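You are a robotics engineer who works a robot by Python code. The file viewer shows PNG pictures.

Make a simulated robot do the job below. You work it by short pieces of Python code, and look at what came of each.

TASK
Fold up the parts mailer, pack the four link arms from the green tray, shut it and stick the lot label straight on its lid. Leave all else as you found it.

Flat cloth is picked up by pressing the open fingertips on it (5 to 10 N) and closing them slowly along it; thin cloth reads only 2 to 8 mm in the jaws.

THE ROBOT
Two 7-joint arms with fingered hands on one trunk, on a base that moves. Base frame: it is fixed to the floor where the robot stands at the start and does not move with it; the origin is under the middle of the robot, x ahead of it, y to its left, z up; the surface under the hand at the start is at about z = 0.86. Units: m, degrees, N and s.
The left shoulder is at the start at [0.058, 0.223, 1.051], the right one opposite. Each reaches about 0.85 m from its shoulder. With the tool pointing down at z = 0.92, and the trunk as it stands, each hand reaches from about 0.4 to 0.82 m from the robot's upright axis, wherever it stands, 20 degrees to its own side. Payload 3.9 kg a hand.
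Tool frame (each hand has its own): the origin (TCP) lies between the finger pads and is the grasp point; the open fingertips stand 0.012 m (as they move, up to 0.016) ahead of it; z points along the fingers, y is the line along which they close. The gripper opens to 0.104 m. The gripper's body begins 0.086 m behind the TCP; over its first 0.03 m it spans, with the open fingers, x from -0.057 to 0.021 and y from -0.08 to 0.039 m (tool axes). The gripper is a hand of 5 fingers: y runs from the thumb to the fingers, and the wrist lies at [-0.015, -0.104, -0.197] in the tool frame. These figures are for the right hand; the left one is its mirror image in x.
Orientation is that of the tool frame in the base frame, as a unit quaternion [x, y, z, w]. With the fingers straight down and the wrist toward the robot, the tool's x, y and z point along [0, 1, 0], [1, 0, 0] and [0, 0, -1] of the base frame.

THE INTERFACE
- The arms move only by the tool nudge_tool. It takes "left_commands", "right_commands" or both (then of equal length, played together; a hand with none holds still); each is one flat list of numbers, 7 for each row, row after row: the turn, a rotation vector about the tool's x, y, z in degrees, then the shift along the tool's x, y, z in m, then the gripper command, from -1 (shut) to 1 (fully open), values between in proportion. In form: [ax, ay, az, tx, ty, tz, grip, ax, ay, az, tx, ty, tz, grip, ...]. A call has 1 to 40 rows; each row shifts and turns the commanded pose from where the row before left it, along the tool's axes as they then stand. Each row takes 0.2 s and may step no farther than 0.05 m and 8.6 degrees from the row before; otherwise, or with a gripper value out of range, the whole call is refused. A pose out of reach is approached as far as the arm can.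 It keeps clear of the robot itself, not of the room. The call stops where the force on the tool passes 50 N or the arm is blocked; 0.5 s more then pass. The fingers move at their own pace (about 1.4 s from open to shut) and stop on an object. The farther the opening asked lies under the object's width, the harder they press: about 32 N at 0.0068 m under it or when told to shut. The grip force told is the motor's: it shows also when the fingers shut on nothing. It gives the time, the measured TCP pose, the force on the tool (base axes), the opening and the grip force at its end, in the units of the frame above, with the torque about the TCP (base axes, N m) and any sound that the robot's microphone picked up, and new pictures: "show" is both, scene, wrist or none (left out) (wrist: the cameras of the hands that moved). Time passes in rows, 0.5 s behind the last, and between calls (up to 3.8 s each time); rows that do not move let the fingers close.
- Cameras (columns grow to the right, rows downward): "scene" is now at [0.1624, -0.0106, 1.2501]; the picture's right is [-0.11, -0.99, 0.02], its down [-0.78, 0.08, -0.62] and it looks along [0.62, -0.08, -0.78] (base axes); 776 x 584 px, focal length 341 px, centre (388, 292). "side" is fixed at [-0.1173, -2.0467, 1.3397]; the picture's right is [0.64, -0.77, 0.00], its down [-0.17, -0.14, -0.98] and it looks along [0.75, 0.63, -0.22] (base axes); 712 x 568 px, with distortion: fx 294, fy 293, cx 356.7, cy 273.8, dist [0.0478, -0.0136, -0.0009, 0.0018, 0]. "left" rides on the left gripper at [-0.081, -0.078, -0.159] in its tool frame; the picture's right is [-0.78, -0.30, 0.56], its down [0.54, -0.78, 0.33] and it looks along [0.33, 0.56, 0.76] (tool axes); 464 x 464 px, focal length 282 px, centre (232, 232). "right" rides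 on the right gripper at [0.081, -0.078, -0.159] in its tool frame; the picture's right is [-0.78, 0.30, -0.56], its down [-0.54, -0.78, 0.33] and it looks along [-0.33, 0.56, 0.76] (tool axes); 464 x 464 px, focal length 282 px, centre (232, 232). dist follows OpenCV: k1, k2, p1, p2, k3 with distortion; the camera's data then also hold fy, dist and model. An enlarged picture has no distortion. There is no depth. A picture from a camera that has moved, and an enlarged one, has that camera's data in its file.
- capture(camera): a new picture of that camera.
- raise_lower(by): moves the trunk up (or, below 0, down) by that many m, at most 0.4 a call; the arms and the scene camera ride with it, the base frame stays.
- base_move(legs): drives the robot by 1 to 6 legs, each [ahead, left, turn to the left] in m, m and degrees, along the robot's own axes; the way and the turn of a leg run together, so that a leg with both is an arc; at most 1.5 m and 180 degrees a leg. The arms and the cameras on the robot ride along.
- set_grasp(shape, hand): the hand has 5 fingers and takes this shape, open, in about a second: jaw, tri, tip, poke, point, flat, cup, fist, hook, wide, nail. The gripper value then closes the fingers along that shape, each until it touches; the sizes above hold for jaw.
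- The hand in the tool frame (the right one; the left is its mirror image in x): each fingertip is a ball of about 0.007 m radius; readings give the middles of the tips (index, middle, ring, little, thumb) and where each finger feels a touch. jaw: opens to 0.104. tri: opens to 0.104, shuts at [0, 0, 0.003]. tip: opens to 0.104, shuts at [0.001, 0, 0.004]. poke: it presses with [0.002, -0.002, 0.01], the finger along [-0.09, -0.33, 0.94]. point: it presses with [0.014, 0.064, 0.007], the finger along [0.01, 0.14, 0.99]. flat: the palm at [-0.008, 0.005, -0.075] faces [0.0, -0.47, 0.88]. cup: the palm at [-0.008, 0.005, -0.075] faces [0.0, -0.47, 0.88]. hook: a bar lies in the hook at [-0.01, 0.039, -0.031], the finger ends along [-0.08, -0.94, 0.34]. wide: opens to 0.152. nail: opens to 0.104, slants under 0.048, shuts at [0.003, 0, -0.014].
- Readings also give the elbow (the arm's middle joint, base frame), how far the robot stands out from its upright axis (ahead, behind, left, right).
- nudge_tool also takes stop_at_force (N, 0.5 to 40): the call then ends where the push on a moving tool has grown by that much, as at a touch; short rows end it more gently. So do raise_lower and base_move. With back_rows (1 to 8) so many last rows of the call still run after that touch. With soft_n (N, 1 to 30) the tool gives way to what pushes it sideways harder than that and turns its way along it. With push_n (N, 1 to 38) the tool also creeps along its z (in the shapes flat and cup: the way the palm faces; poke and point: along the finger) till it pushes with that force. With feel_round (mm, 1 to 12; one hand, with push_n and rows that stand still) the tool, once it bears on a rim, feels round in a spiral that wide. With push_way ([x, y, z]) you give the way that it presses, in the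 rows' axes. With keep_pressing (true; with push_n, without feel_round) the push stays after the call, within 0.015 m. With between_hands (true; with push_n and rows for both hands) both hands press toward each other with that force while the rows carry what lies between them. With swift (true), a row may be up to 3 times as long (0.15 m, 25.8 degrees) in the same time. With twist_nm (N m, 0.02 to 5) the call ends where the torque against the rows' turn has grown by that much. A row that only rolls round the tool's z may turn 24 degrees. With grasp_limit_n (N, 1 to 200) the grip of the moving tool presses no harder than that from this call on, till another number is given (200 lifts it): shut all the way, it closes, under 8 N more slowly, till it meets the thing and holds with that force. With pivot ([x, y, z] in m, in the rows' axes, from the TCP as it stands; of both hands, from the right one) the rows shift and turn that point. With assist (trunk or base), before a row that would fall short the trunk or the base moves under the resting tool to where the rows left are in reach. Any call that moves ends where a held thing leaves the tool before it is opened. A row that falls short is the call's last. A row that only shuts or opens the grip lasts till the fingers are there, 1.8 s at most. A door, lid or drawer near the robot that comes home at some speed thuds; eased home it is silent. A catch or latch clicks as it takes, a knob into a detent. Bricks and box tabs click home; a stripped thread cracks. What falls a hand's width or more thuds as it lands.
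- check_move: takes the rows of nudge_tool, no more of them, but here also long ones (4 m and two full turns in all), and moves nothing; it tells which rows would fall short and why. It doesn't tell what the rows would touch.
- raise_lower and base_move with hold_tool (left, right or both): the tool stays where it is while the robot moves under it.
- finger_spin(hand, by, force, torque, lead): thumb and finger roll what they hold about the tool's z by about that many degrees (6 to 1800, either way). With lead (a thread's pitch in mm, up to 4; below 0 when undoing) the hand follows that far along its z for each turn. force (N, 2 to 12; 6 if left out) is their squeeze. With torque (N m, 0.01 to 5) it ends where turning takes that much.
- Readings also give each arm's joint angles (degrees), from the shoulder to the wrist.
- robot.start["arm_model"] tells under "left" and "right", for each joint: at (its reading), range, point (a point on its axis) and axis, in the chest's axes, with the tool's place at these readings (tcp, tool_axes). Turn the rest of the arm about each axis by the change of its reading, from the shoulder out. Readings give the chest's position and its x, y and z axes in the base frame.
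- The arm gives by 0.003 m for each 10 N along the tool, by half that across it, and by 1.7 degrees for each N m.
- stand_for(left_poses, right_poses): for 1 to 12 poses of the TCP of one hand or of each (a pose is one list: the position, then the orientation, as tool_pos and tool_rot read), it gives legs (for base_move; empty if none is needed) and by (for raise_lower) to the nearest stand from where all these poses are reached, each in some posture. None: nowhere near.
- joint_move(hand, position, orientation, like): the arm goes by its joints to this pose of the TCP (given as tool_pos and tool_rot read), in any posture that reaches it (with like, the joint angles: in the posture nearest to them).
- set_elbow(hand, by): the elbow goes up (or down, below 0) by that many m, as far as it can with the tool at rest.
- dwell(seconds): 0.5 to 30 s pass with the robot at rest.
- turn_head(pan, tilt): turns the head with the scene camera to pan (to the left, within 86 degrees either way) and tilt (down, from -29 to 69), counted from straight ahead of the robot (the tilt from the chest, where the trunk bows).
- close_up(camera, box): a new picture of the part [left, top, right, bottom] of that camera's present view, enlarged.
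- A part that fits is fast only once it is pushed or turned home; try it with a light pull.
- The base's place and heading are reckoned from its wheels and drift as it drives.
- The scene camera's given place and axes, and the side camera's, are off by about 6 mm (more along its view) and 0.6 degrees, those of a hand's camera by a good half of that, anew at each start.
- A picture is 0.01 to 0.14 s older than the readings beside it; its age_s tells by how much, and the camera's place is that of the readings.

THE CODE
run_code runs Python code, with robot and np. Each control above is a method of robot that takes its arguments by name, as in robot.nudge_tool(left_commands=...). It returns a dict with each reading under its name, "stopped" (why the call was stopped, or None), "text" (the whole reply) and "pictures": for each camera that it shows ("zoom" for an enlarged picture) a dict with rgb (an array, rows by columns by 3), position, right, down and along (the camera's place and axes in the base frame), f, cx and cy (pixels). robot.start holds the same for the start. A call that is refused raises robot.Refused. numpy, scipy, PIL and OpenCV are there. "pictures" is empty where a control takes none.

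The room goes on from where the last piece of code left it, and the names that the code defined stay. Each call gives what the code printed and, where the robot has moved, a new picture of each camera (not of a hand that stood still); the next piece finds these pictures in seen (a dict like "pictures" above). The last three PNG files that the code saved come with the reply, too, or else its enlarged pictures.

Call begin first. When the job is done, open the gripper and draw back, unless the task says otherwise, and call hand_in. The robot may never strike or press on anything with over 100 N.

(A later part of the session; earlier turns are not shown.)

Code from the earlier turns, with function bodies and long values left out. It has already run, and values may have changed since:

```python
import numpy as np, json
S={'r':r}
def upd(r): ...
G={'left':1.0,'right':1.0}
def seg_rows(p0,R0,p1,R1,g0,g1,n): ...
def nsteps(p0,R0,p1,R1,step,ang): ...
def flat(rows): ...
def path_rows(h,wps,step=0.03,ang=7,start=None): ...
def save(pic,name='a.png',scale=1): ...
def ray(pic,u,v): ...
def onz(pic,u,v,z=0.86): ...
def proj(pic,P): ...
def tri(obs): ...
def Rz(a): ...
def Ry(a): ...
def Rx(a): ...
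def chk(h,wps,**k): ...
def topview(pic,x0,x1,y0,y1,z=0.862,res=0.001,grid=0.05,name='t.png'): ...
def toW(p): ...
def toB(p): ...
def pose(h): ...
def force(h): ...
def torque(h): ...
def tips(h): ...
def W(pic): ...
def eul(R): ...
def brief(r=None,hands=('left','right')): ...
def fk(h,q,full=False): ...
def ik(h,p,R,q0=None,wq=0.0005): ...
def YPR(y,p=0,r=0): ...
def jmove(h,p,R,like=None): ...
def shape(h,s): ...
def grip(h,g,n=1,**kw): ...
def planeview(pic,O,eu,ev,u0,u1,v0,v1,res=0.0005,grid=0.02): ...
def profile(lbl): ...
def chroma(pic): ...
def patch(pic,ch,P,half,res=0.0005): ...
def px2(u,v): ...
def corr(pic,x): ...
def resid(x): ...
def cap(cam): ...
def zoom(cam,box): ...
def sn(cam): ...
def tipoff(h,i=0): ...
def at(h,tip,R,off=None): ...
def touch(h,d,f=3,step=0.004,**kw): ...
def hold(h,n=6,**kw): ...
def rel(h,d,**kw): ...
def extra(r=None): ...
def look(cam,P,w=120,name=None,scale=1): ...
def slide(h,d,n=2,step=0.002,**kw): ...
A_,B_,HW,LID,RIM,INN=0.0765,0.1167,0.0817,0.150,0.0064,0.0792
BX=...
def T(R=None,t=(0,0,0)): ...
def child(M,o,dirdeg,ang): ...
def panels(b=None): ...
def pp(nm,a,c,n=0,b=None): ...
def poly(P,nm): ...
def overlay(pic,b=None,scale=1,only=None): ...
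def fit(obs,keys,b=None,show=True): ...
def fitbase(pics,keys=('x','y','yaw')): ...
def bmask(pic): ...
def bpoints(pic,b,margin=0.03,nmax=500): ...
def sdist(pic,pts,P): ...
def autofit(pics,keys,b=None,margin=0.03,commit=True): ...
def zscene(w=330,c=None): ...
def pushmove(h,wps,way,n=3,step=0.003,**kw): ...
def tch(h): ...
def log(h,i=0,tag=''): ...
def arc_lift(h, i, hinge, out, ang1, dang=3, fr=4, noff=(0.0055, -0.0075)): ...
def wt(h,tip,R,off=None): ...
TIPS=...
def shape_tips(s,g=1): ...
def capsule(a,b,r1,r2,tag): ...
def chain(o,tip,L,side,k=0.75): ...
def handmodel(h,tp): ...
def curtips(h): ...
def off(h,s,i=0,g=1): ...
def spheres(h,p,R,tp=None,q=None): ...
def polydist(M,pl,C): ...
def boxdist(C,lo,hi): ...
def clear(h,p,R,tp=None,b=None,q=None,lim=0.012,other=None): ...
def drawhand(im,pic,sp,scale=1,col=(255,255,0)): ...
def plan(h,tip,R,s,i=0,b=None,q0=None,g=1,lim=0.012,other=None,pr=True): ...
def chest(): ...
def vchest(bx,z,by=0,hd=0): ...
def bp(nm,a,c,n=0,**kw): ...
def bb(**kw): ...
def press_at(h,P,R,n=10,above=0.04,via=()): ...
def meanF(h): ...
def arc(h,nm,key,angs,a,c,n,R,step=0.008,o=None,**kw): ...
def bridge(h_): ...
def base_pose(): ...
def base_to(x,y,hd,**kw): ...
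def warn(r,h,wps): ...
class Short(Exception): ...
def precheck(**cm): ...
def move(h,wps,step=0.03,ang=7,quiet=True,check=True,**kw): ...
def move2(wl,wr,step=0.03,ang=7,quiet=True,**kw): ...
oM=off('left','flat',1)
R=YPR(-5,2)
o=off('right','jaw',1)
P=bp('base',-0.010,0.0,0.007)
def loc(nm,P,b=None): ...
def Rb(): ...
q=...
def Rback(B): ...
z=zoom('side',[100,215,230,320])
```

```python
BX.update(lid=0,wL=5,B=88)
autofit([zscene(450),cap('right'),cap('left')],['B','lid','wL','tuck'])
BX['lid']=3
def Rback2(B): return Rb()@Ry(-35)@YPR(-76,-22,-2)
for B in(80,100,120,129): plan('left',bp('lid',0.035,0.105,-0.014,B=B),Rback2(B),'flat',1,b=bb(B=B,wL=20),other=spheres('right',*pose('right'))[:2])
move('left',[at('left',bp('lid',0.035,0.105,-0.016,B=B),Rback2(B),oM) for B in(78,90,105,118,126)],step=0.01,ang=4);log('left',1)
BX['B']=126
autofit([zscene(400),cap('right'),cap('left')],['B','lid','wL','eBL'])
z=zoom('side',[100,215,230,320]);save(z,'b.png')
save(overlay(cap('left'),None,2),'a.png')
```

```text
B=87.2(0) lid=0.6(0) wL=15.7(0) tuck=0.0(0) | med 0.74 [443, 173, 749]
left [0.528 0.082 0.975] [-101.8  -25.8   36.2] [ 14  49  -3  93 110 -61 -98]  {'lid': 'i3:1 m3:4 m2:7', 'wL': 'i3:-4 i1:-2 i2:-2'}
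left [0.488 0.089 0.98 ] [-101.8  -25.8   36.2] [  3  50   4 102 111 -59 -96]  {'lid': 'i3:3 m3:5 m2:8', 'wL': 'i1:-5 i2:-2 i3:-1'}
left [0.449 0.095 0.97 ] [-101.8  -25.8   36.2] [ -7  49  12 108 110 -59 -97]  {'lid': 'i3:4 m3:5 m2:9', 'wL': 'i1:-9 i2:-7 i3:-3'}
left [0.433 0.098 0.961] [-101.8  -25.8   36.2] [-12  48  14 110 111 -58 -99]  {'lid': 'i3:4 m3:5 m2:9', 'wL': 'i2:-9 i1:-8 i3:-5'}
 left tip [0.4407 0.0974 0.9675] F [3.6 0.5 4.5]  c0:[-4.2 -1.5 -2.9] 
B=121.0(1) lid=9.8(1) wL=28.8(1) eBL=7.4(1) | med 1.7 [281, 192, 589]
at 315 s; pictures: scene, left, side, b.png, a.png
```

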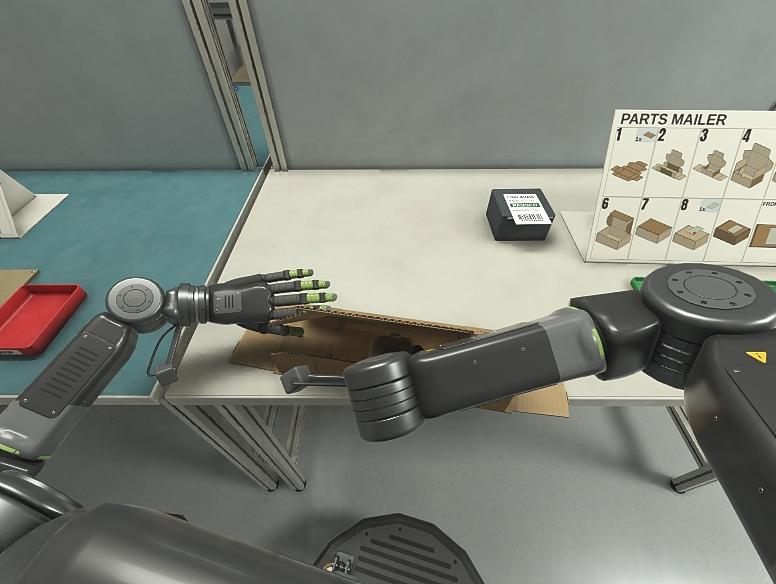

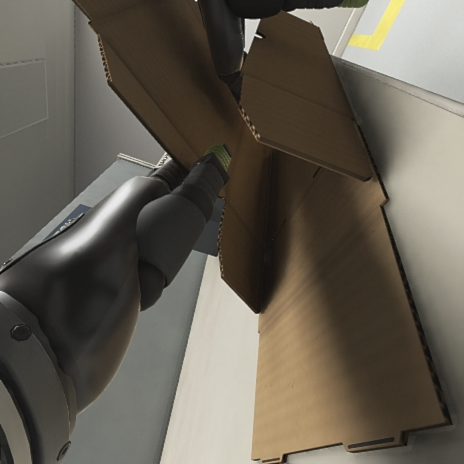

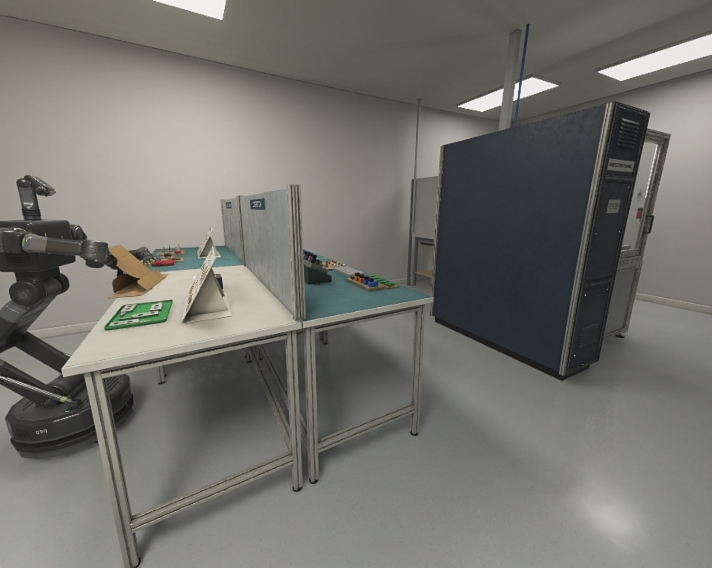

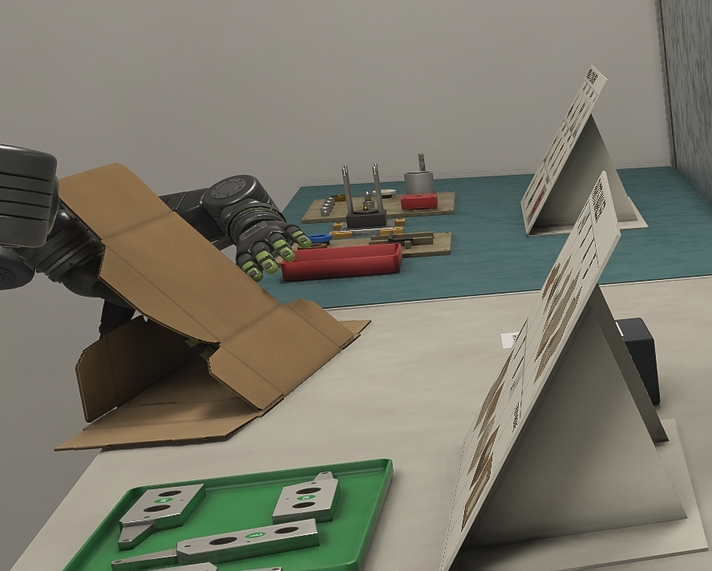

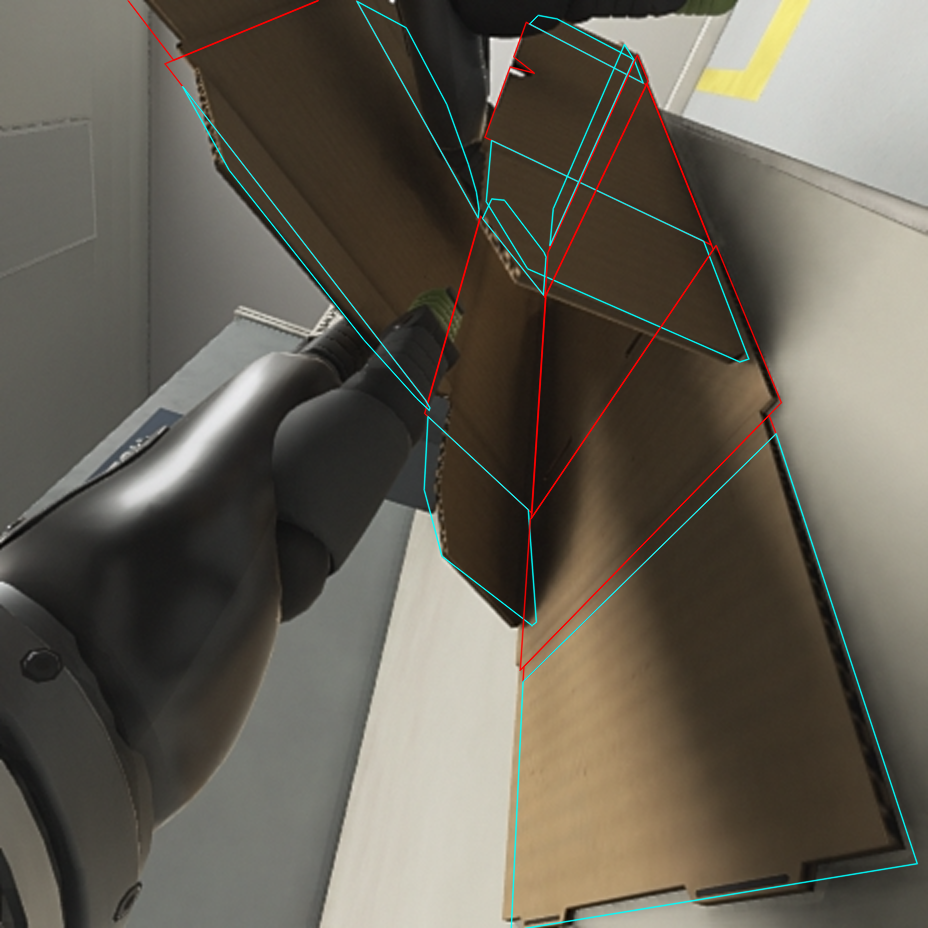

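```python
BX.update(lid=3,B=126)
move('left',[at('left',bp('lid',0.03,0.105,-0.015,B=130),Rback2(B),oM)],step=0.004,ang=4);log('left',1);log('right',1)
z=zoom('side',[100,215,230,320]);save(z,'b.png')
move('left',[at('left',bp('lid',0.035,0.105,-0.016,B=B),Rback2(B),oM) for B in(118,105,90,72)],step=0.012,ang=4);log('left',1)
p,R=pose('left');move('left',[(p+Rb()@[0,0.11,0.02],R),(p+Rb()@[-0.05,0.15,0.06],YPR(-70,-15))])
BX.update(B=90,lid=0,wL=15,eBL=0)
autofit([zscene(450),cap('right'),cap('left')],['x','y','yaw','B','lid','wL','eBL','F'])
save(overlay(cap('left'),None,2),'a.png')
```

```text
left tip [0.437  0.1014 0.9617] F [ 5.9 -0.8  6.6]  c0:[-4.6 -2.9 -1.1] 
 right tip [ 0.3923 -0.0032  0.87  ] F [ 0.5 -1.7 17.2]  c1:[ 4.   2.6 -7.1] 
  !! left off target by 0.007 None
 left tip [0.5399 0.0733 0.9639] F [0.1 0.1 0. ]  c4:[10.4  6.4 -1. ] 
x=0.4032 y=-0.0034 yaw=-10.3(0) B=92.4(0) lid=0.1(1) wL=11.3(1) eBL=-0.0(1) F=70.3(37) | med 1.03 [468, 418, 468]
at 322 s; pictures: scene, left, side, b.png, a.png
```

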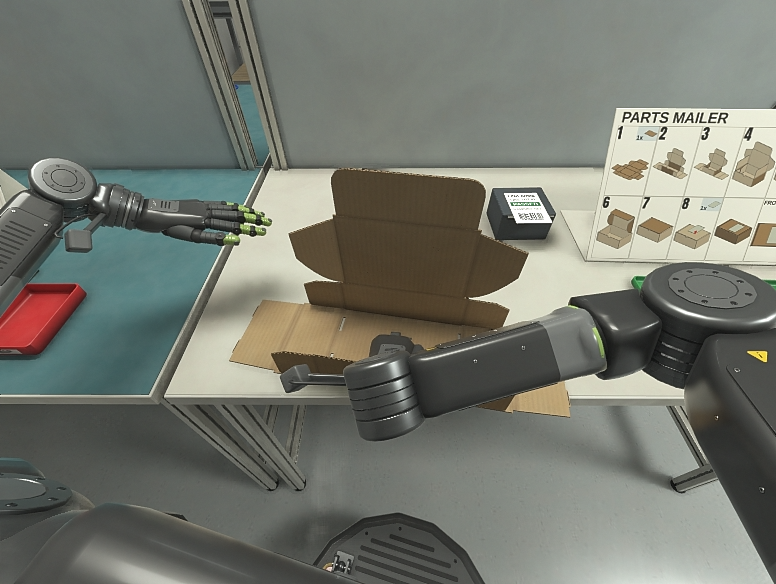

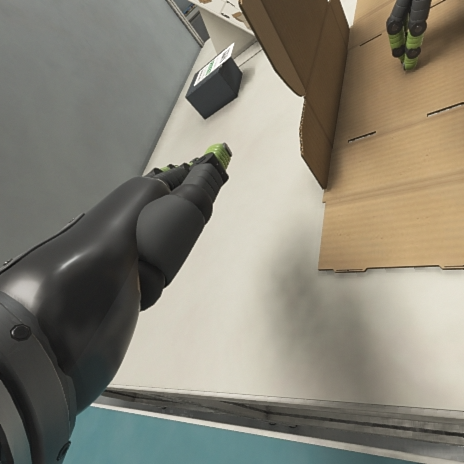

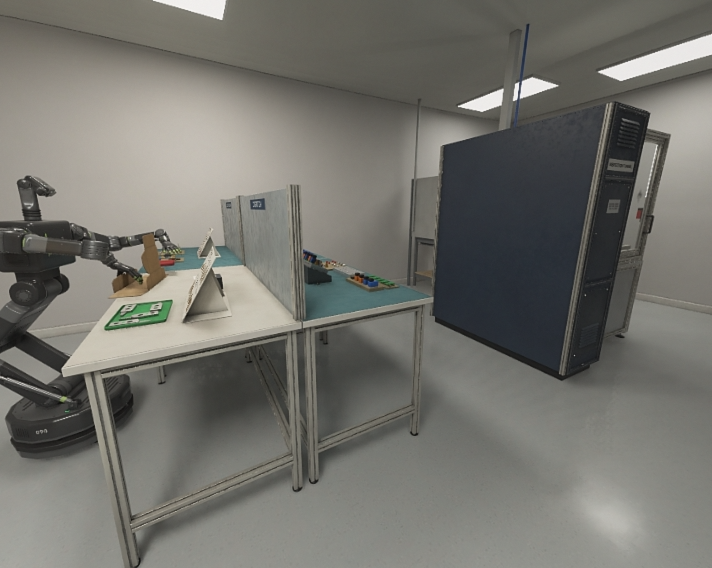

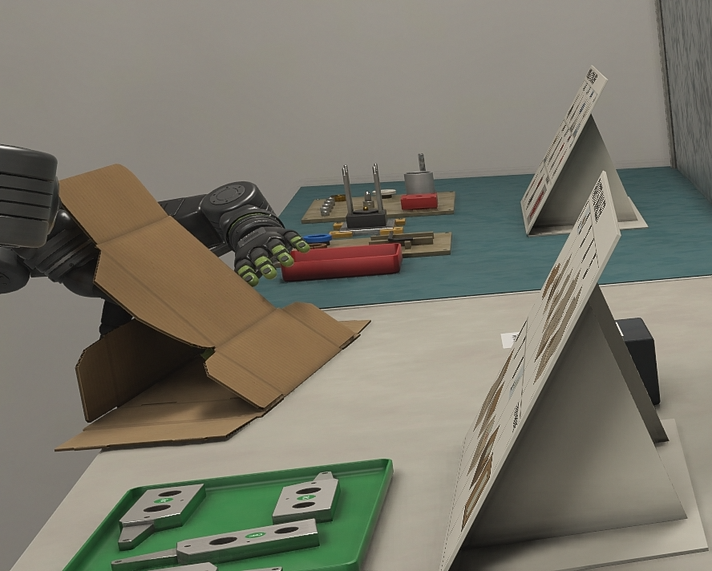

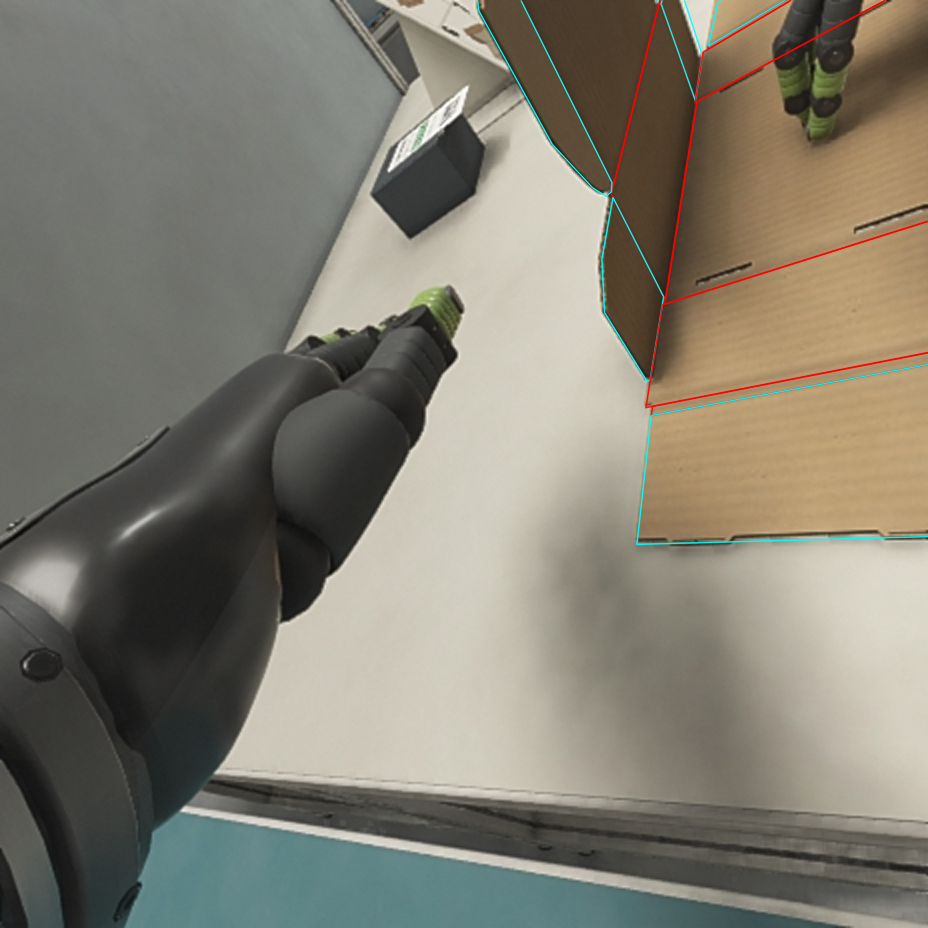

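```python
BX['F']=85
shape('left','point');TIPS['point']=curtips('left').tolist();print(TIPS['point'])
oR=spheres('right',*pose('right'),q=S['r']['right_joint angles'])[:2]
def earpt(e,ang,a=0.052,hgt=0.04,n=-0.010):
    s=panels()[e][1][0][1]/0.003
    return bp(e,a,s*hgt,n,**{e:ang})
RE=Rb()@YPR(-85,-25);q=None
for ang in(-12,0,30,60,90,120): q=plan('left',earpt('eBL',ang),RE,'point',b=bb(eBL=max(ang,0)),q0=q,other=oR)
RE2=Rb()@YPR(-65,-25)
for ang in(-12,0,30,60,90,120): q=plan('left',earpt('eFL',ang),RE2,'point',b=bb(eBL=85,eFL=max(ang,0)),q0=q,other=oR)
```

```text
[[0.0137, 0.0661, -0.0017], [-0.0099, -0.0077, -0.0522], [-0.0248, -0.0099, -0.0593], [-0.0375, -0.0102, -0.0622], [0.0177, 0.0339, -0.0272]]
left [0.526 0.139 0.903] [-95.3 -25.    0. ] [ 38  46 -19  63 110 -90 -85]  {'eBL': 'i3:12'}
left [0.516 0.144 0.902] [-95.3 -25.    0. ] [ 36  48 -18  66 111 -89 -85]  {'eBL': 'i3:1 i2:2 i1:5'}
left [0.489 0.147 0.901] [-95.3 -25.    0. ] [ 29  51 -15  74 114 -87 -83]  {'eBL': 'i3:1 i2:6'}
left [0.464 0.136 0.9  ] [-95.3 -25.    0. ] [ 22  53 -13  82 115 -83 -80]  {'eBL': 'i3:1 i2:8'}
left [0.448 0.114 0.9  ] [-95.3 -25.    0. ] [ 19  53 -13  88 114 -79 -77]  {'eBL': 'i3:1 i2:9'}
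left [0.445 0.086 0.9  ] [-95.3 -25.    0. ] [ 20  51 -15  91 112 -77 -74]  {'eBL': 'i3:1 i2:7'}
left [0.333 0.174 0.9  ] [-75.3 -25.   -0. ] [-28  35  36 120 103 -79 -66]  {'eFL': 'i3:12'}
left [0.344 0.175 0.901] [-75.3 -25.   -0. ] [-26  37  35 119 103 -79 -66]  {'eFL': 'i3:1 i2:2 i1:7'}
left [0.371 0.168 0.903] [-75.3 -25.   -0. ] [-21  39  31 116 102 -77 -64]  {'eFL': 'i3:1 i2:5'}
left [0.39  0.149 0.905] [-75.3 -25.   -0. ] [-16  40  26 115 100 -76 -61]  {'eFL': 'i3:1 i2:8'}
left [0.398 0.123 0.906] [-75.3 -25.   -0. ] [-12  40  21 116  96 -73 -58]  {'eFL': 'i3:1 i2:8'}
left [0.391 0.096 0.906] [-75.3 -25.   -0. ] [-11  38  17 119  93 -71 -54]  {'eFL': 'i3:1 i2:7'}
at 323 s; pictures: scene, side
```

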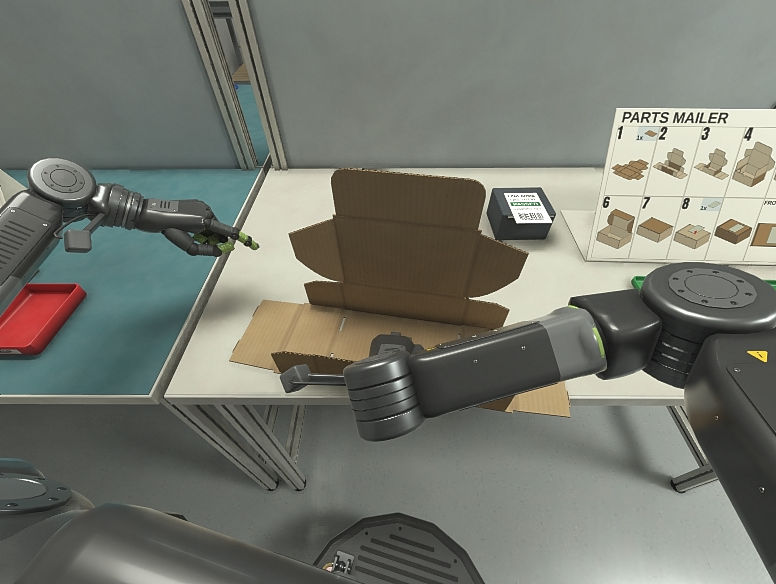

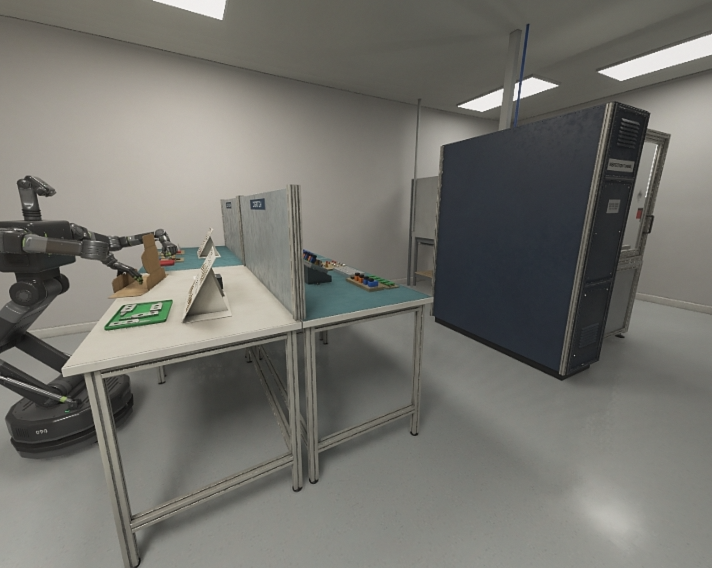

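```python
P=earpt('eBL',-15)
move('left',[at('left',P+Rb()@[0,0.08,0.03],RE),at('left',P+Rb()@[0,0.04,0],RE),at('left',P,RE)],step=0.02)
for ang in(0,15,30,45,60,75,90,105,118):
    move('left',[at('left',earpt('eBL',ang,hgt=0.035),RE)],step=0.006);log('left',0,ang)
move('left',[at('left',earpt('eBL',a_,hgt=0.035),RE) for a_ in(100,80,65)],step=0.01)
rel('left',Rb()@[0,0.05,0.02])
BX['eBL']=85
autofit([zscene(450),cap('right'),cap('left')],['x','y','yaw','B','lid','wL','eBL'])
save(overlay(cap('left'),None,2),'a.png');save(overlay(zscene(330)),'b.png')
```

```text
0 left tip [0.5159 0.1443 0.8977] F [ 0.4  1.  -0.2]  
15 left tip [0.5034 0.1475 0.896 ] F [0.3 0.4 0.6]  c0:[-5.8 -0.7 -0.6] 
30 left tip [0.4958 0.1472 0.8958] F [5.3 2.4 2.6]  c0:[-5.9 -5.2 -1.7] 
45 left tip [0.4763 0.1458 0.8989] F [10.   5.6  3.5]  c0:[-4.8 -5.8 -2.6] 
60 left tip [0.4596 0.1326 0.9016] F [9.  4.7 4.6]  c0:[-6.2 -7.6 -2.5] 
75 left tip [0.4594 0.1266 0.896 ] F [ 9.5  6.6 10.1]  c0:[-6.1 -7.7 -1.3] 
90 left tip [0.4518 0.1196 0.8921] F [14.9 10.3 10.6]  c0:[-3.8 -5.3 -3.1] 
  !! left off target by 0.008 None
105 left tip [0.4323 0.1049 0.8845] F [ 7.2 10.   1.9]  c0:[-5.2 -6.2 -2.4] 
118 left tip [0.4437 0.0788 0.8969] F [ 0.6  0.3 -0.3]  
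x=0.3958 y=-0.0104 yaw=-11.3(0) B=91.4(1) lid=0.4(2) wL=50.9(8) eBL=70.1(1) | med 2.56 [142, 261, 157]
at 342 s; pictures: scene, right, left, side, a.png, b.png
```

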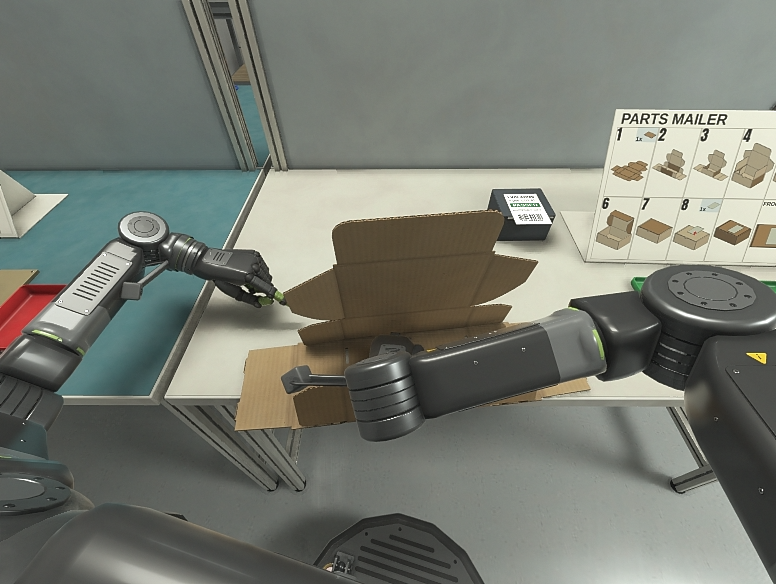

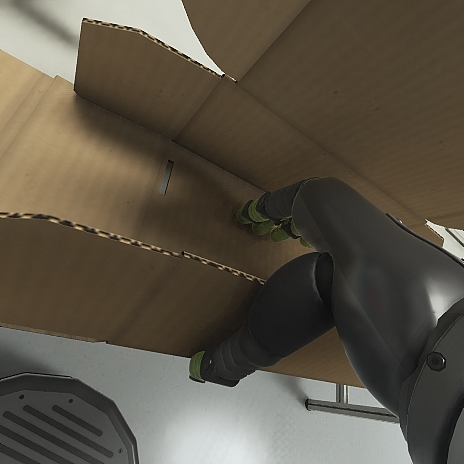

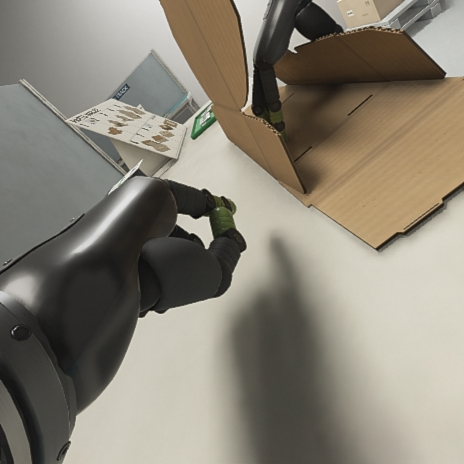

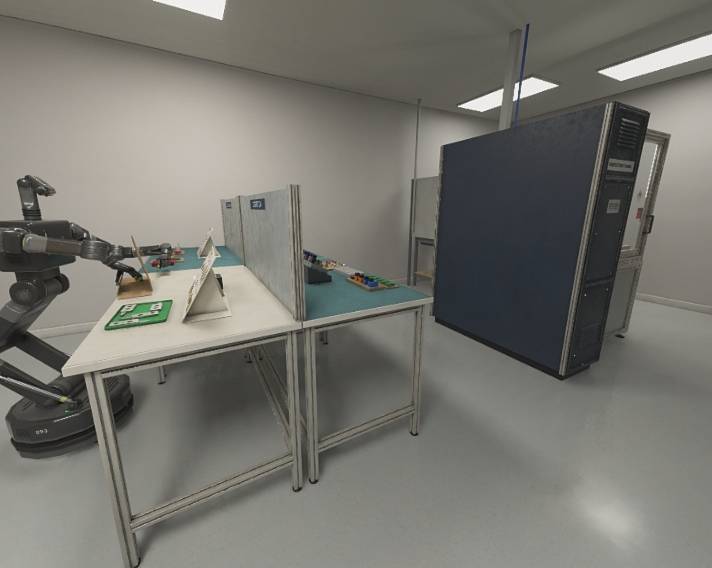

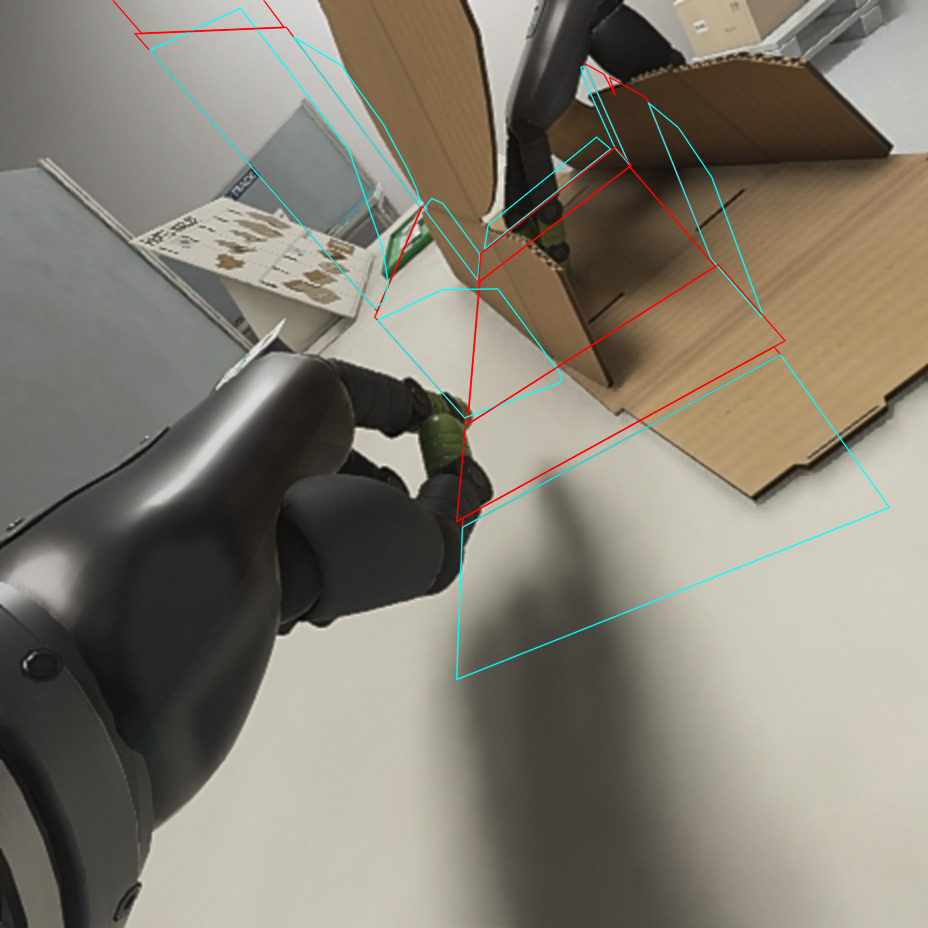

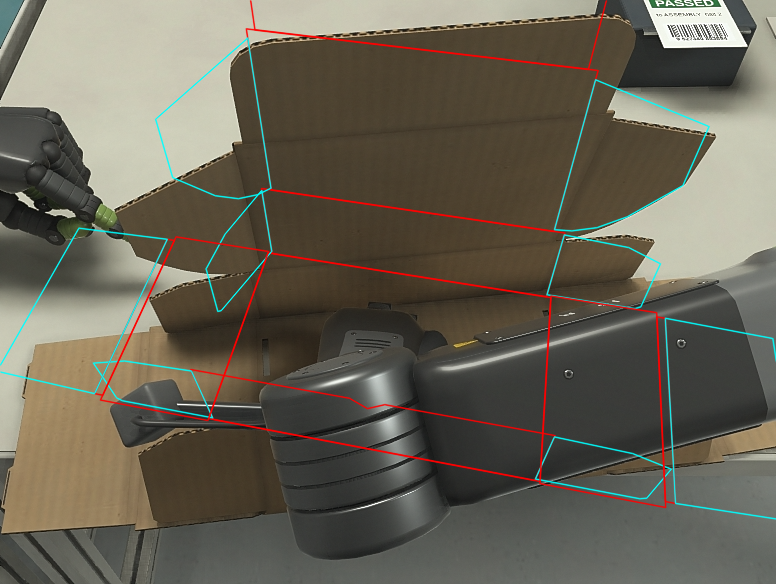

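```python
ZS=zscene(450);ZR=cap('right');ZL=cap('left')
BX.update(x=0.352,y=-0.01,yaw=6,B=100,lid=0,wL=10,eBL=15,F=85)
ZS2=zscene(330)
b=fit([(ZL,'sL',(HW,-.078),(309,207)),(ZL,'iL',(INN,-.071),(378,249)),(ZL,'eBL',(.0715,-.0065),(305,191)),(ZL,'eBL',(.0715,-.063),(280,135)),(ZL,'eFL',(.0715,.0065),(445,73)),(ZL,'eFL',(.0715,.063),(404,30)),(ZR,'eBL',(.0715,-.063),(84,21)),(ZR,'eBL',(.0715,-.0065),(74,92)),(ZR,'F',(HW,-.1132),(184,252)),(ZR,'B',(HW,.1132),(222,76))],['x','y','yaw','B','eBL','F'])
BX.update(b)
autofit([ZS,ZR,ZL],['x','y','yaw','B','lid','wL','eBL','F'],margin=0.015)
save(overlay(ZL,None,2),'a.png');save(overlay(ZS),'b.png');log('right',1);print(loc('base',tips('right')[1]))
```

```text
{'x': 0.3662, 'y': -0.0338, 'yaw': 6.8, 'B': 99.9, 'eBL': 4.2, 'F': 110.5} err mm 1.8
x=0.3668 y=-0.0328 yaw=6.7(0) B=99.3(0) lid=1.2(0) wL=13.0(0) eBL=4.0(0) F=110.6(0) | med 0.54 [485, 833, 659]
 right tip [ 0.3952 -0.001   0.8721] F [ 3.5 -4.3 18.9]  c1:[ 1.9  0.3 -7.8] c4:[ 5.3  1.  -1.4] 
[0.0319 0.0283 0.0101]
at 344 s; pictures: a.png, b.png
```

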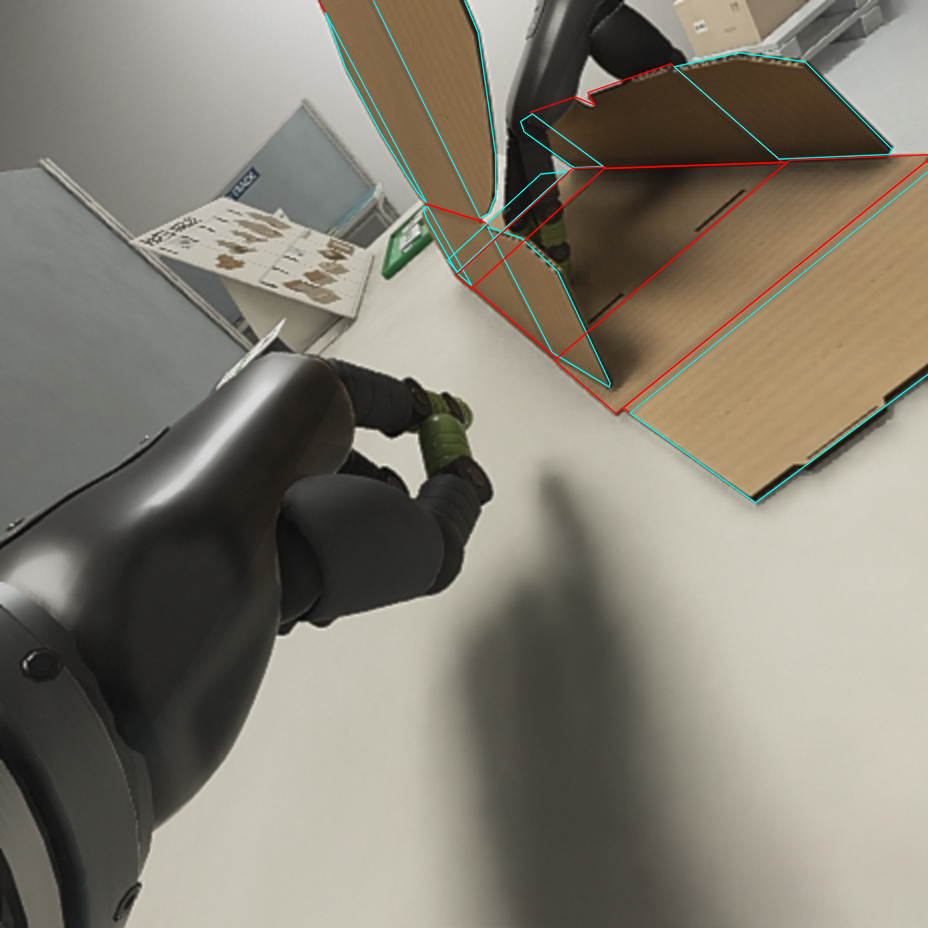

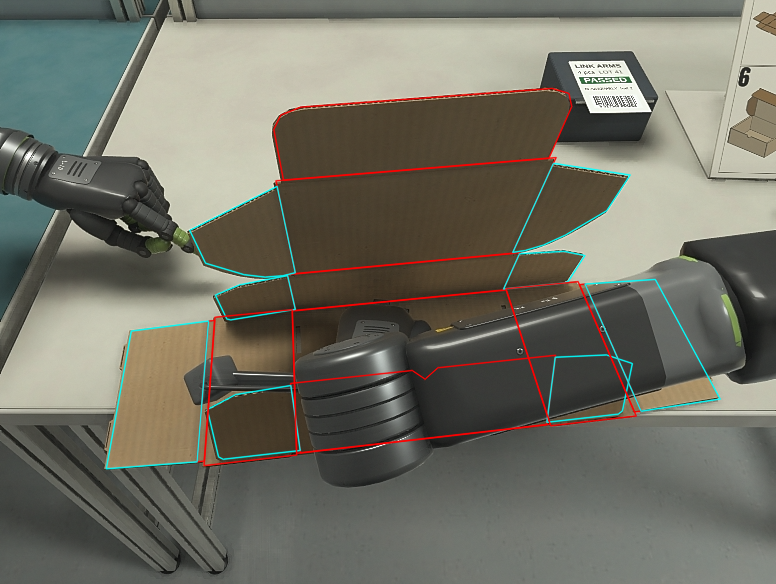

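```python
rel('left',[0,0.05,0.08])
p,R=pose('right')
move('right',[(p+[-0.002,0,0.008],),(p+[-0.03,-0.003,0.015],),(p+[-0.04,-0.004,0.11],)],step=0.012)
p,R=pose('right');print(p)
r=upd(robot.base_move(legs=[[-0.11*np.cos(np.radians(15)),-0.11*np.sin(np.radians(15)),0]]))
move('left',[at('left',[0.40,0.22,1.02],YPR(-70,-15))])
move('right',[([0.27,-0.2,1.0],YPR(5,0))])
base_to(-0.115,0,0)
upd(robot.turn_head(pan=0,tilt=44))
brief()
BX['F']=90
autofit([zscene(400),cap('left'),cap('right')],['x','y','yaw','B','lid','wL','eBL','F'],margin=0.015)
save(overlay(zscene(400)),'b.png')
```

```text
!! right off target by 0.008 None
[0.298  0.01   0.9763]
base [-0.116 -0.001  0.3  ] None
t 359.4 stopped: None
  left p [0.3028 0.3979 1.0084] ypr [-55.2 -14.9   0.2] F [-0.  -0.5  0.5] T [-0.01 -0.03  0.  ] w 0.0003 ff 0.0 J [ 10  77   6  98 118 -69 -51]
  right p [ 0.309  -0.0936  1.0004] ypr [20.1  0.   0. ] F [ 0.7 -0.7 -0.1] T [-0.03  0.01  0.01] w 0.1003 ff 0.0 J [100  45 -92 127  62 -73  67]
x=0.3691 y=-0.0302 yaw=6.7(0) B=100.0(0) lid=0.7(0) wL=12.7(1) eBL=4.5(1) F=88.1(9) | med 0.9 [488, 623, 799]
at 359 s; pictures: scene, right, left, side, b.png
```

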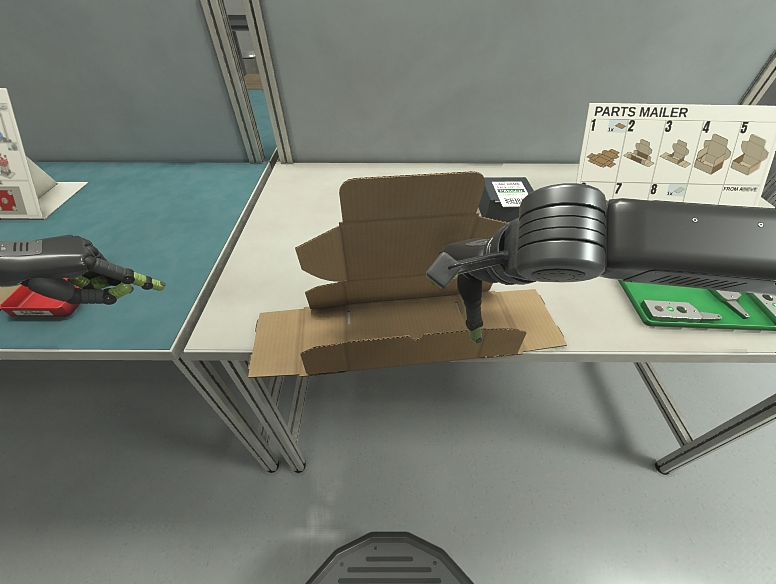

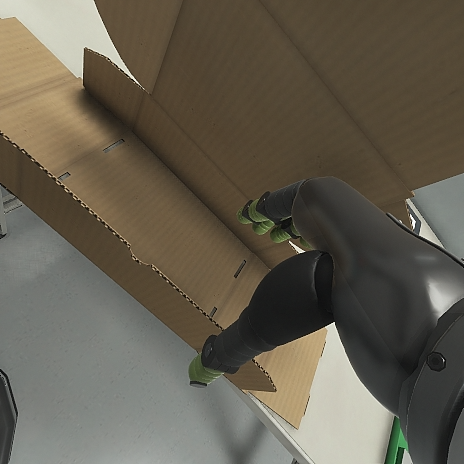

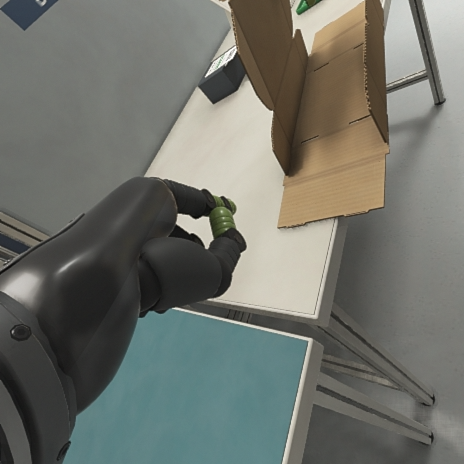

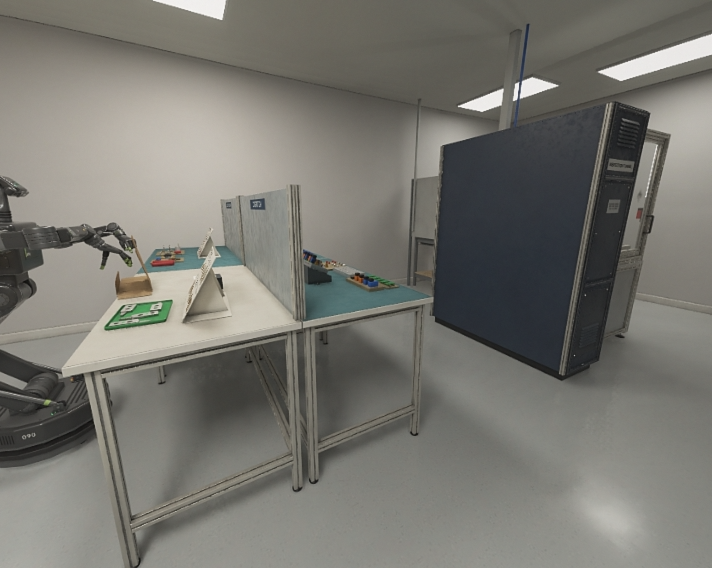

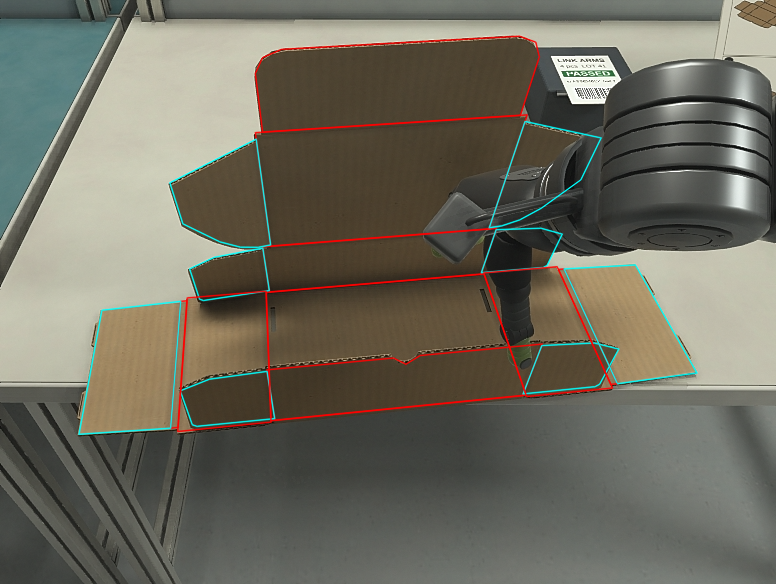

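```python
def straddle(h,c=0.0,a=-0.010,n=16,yaw=0,pitch=2):
    R=Rb()@YPR(yaw,pitch);o=off(h,'jaw',1);P=bp('base',a,c,0.007)
    move(h,[at(h,P+[0,0,0.115],R,o),at(h,P+[0,0,0.02],R,o)],step=0.02)
    touch(h,[0,0,-0.03],3);r=upd(robot.nudge_tool(**{h+'_commands':flat([[0,0,0,0,0,0,G[h]]]*8)},push_n=n,keep_pressing=True,push_way=[float(a) for a in pose(h)[1].T@np.array([0,0,-1.])]));log(h,1,'hold')
print(clear('right',*at('right',bp('base',-0.01,-0.02,0.12),Rb()@YPR(0,2),off('right','jaw',1)),lim=0.02))
straddle('right',-0.02)
oR=spheres('right',*pose('right'),q=S['r']['right_joint angles'])[:2]
RW=Rb()@YPR(-45,-30)
def wingpt(w,a,hgt,n,**kw): return bp(w,a,-hgt if w=='wL' else hgt,n,**kw)
for B,wl in((100,30),(100,13),(80,0),(58,-10)): plan('left',wingpt('wL',0.05,0.085,0.009,B=B,wL=wl),RW,'point',b=bb(B=B,wL=min(wl,13)),other=oR)
P=wingpt('wL',0.05,0.085,0.03)
move('left',[at('left',P+[-0.05,0.1,0],RW),at('left',P,RW)])
move('left',[at('left',wingpt('wL',0.05,0.085,0.009,B=B,wL=wl),RW) for B,wl in((100,13),(90,5),(80,0),(68,-5))],step=0.005,stop_at_force=5);log('left')
BX.update(B=68,wL=-5);autofit([zscene(400),cap('left'),cap('right')],['x','y','yaw','B','lid','wL'],margin=0.02)
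move('left',[at('left',wingpt('wL',0.05,0.085,0.009,B=B,wL=wl),RW) for B,wl in((80,0),(90,5),(100,13))],step=0.008);log('left')
BX.update(B=90,wL=5);autofit([zscene(400),cap('left'),cap('right')],['x','y','yaw','B','lid','wL'],margin=0.02)
save(overlay(zscene(400)),'b.png')
```

```text
{}
hold right tip [ 0.3599 -0.0506  0.8696] F [-4.3 -1.9 16.7]  c1:[ 2.8  2.3 -6.6] 
left [0.366 0.115 1.02 ] [-38.3 -30.    0. ] [ 21  51 -19 129  53 -50   9]  {}
left [0.378 0.124 1.022] [-38.3 -30.    0. ] [ 24  52 -20 127  56 -48   8]  {'wL': 'i3:2 i2:3 i1:7'}
left [0.446 0.135 1.028] [-38.3 -30.    0. ] [ 35  48 -26 112  63 -48  -2]  {'wL': 'i3:2 i2:9'}
left [0.513 0.144 1.004] [-38.3 -30.    0. ] [ 44  43 -34  95  70 -43 -14]  {'wL': 'i3:2'}
 left tip [0.4835 0.1399 1.0238] F [-1.  -0.7  0.5]  c0:[ 8.2 -1.7 -2.5] 
x=0.3673 y=-0.0298 yaw=6.7(0) B=65.2(0) lid=-3.2(1) wL=11.1(1) | med 0.59 [330, 777, 113]
 left tip [0.3818 0.1249 1.0218] F [0.1 0.3 0.9]  
x=0.3676 y=-0.0296 yaw=6.9(0) B=79.0(0) lid=-3.6(1) wL=15.5(2) | med 0.89 [336, 844, 102]
at 378 s; pictures: scene, right, left, side, b.png
```

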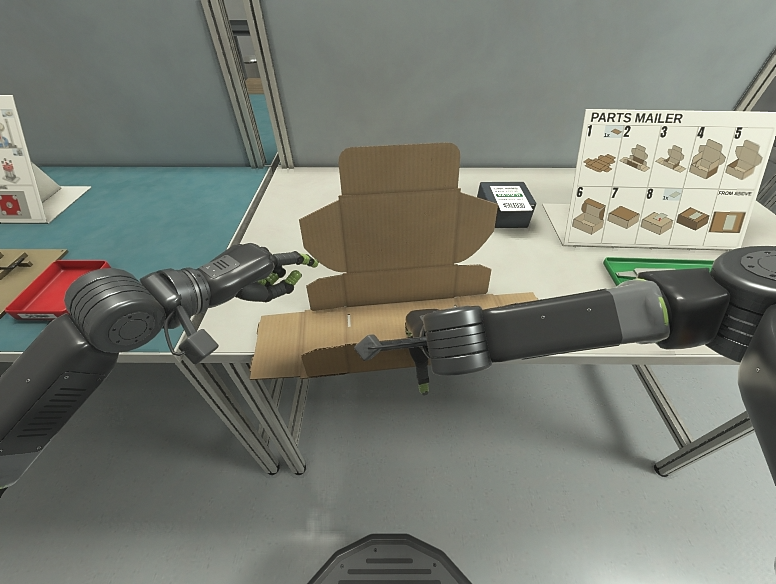

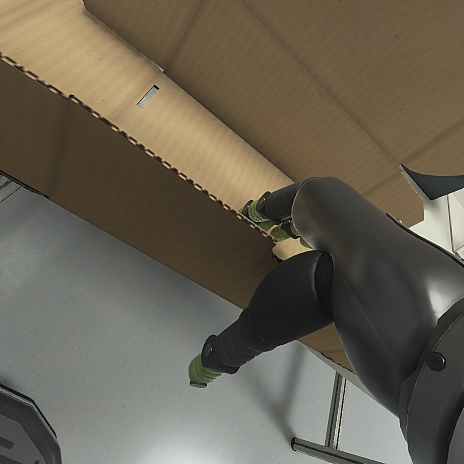

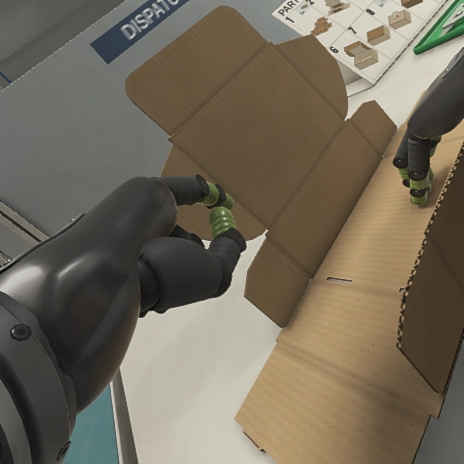

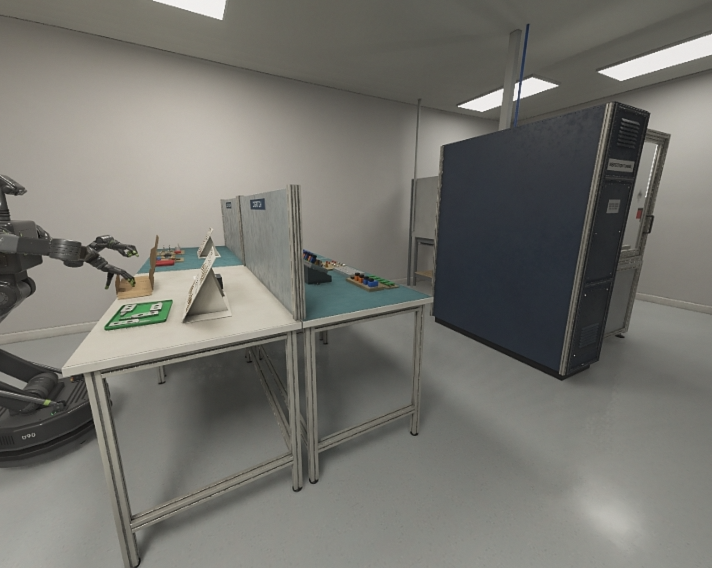

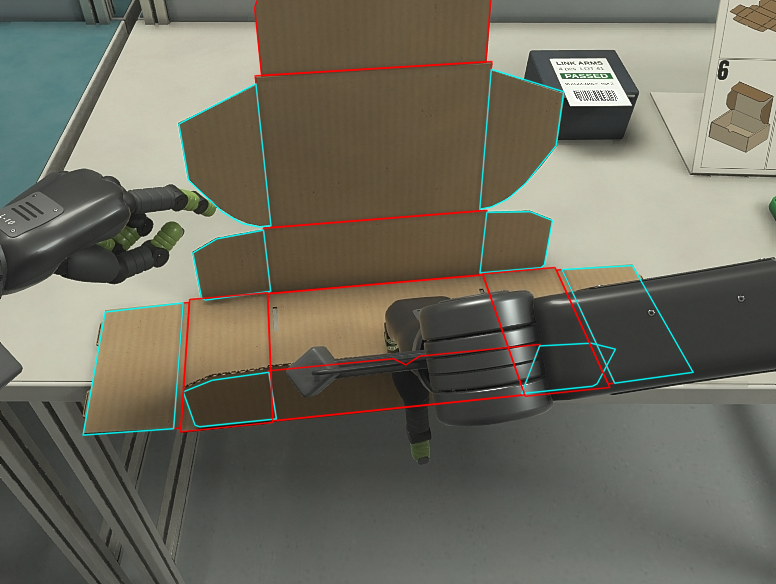

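```python
def ear_fold(h,e,R,angs,a=0.058,hgt=0.02,f=5):
    for ang in angs:
        r=move(h,[at(h,earpt(e,ang,a,hgt),R)],step=0.005,stop_at_force=f);log(h,0,ang)
        if r['stopped']: return False
    return True
RE=Rb()@YPR(-85,-15);q=None
for ang in(-15,0,60,118): q=plan('left',earpt('eBL',ang,0.058,0.02),RE,'point',b=bb(eBL=max(ang,0)),q0=q,other=oR)
P=earpt('eBL',-15,0.058,0.02)
move('left',[at('left',tips('left')[0]+[0,0.08,-0.02],RE),at('left',P+Rb()@[0,0.06,0.03],RE),at('left',P+Rb()@[0,0.03,0],RE),at('left',P,RE)],step=0.02)
ok=ear_fold('left','eBL',RE,(5,20,35,50,65,80))
BX['eBL']=75
autofit([zscene(400),cap('right'),cap('left')],['x','y','yaw','B','lid','eBL'],margin=0.02)
save(overlay(cap('left'),None,2),'a.png')
```

```text
left [0.451 0.148 0.877] [-78.1 -15.    0. ] [ 52  30 -31  57  92 -80 -74]  {'eBL': 'i1:9 i2:10', 'table': 'i3:10'}
left [0.436 0.151 0.88 ] [-78.1 -15.    0. ] [ 50  32 -31  62  93 -80 -72]  {'eBL': 'i2:-4 i1:-3 i3:-1'}
left [0.385 0.124 0.89 ] [-78.1 -15.    0. ] [ 41  37 -29  82  93 -76 -61]  {'eBL': 'i3:1 i2:5'}
left [0.381 0.068 0.892] [-78.1 -15.    0. ] [ 42  33 -33  86  88 -73 -54]  {'eBL': 'i3:1 i2:6', 'wL': 'palm:8'}
5 left tip [0.4317 0.1516 0.8804] F [ 0.3  0.  -0.9]  
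20 left tip [0.4147 0.1497 0.8842] F [-0.1  0.1  0. ]  c0:[-7.8  3.7 15.1] 
35 left tip [0.4051 0.1445 0.8866] F [ 0.6 -0.2 -1.2]  c0:[-3.8 -7.1 -0.9] 
50 left tip [0.3891 0.1292 0.8886] F [1.1 1.4 0.5]  c0:[-3.3 -8.3 -3.4] 
65 left tip [0.3826 0.122  0.8906] F [ 1.6  1.1 -0.1]  c0:[-3.9 -8.4 -4.7] 
80 left tip [0.3768 0.1046 0.8944] F [-1.2  1.1 -0.6]  c0:[-4.1 -7.  -4.3] 
x=0.3687 y=-0.0288 yaw=6.6(0) B=88.1(0) lid=-1.7(1) eBL=80.1(1) | med 0.62 [448, 181, 467]
at 391 s; pictures: scene, left, side, a.png
```

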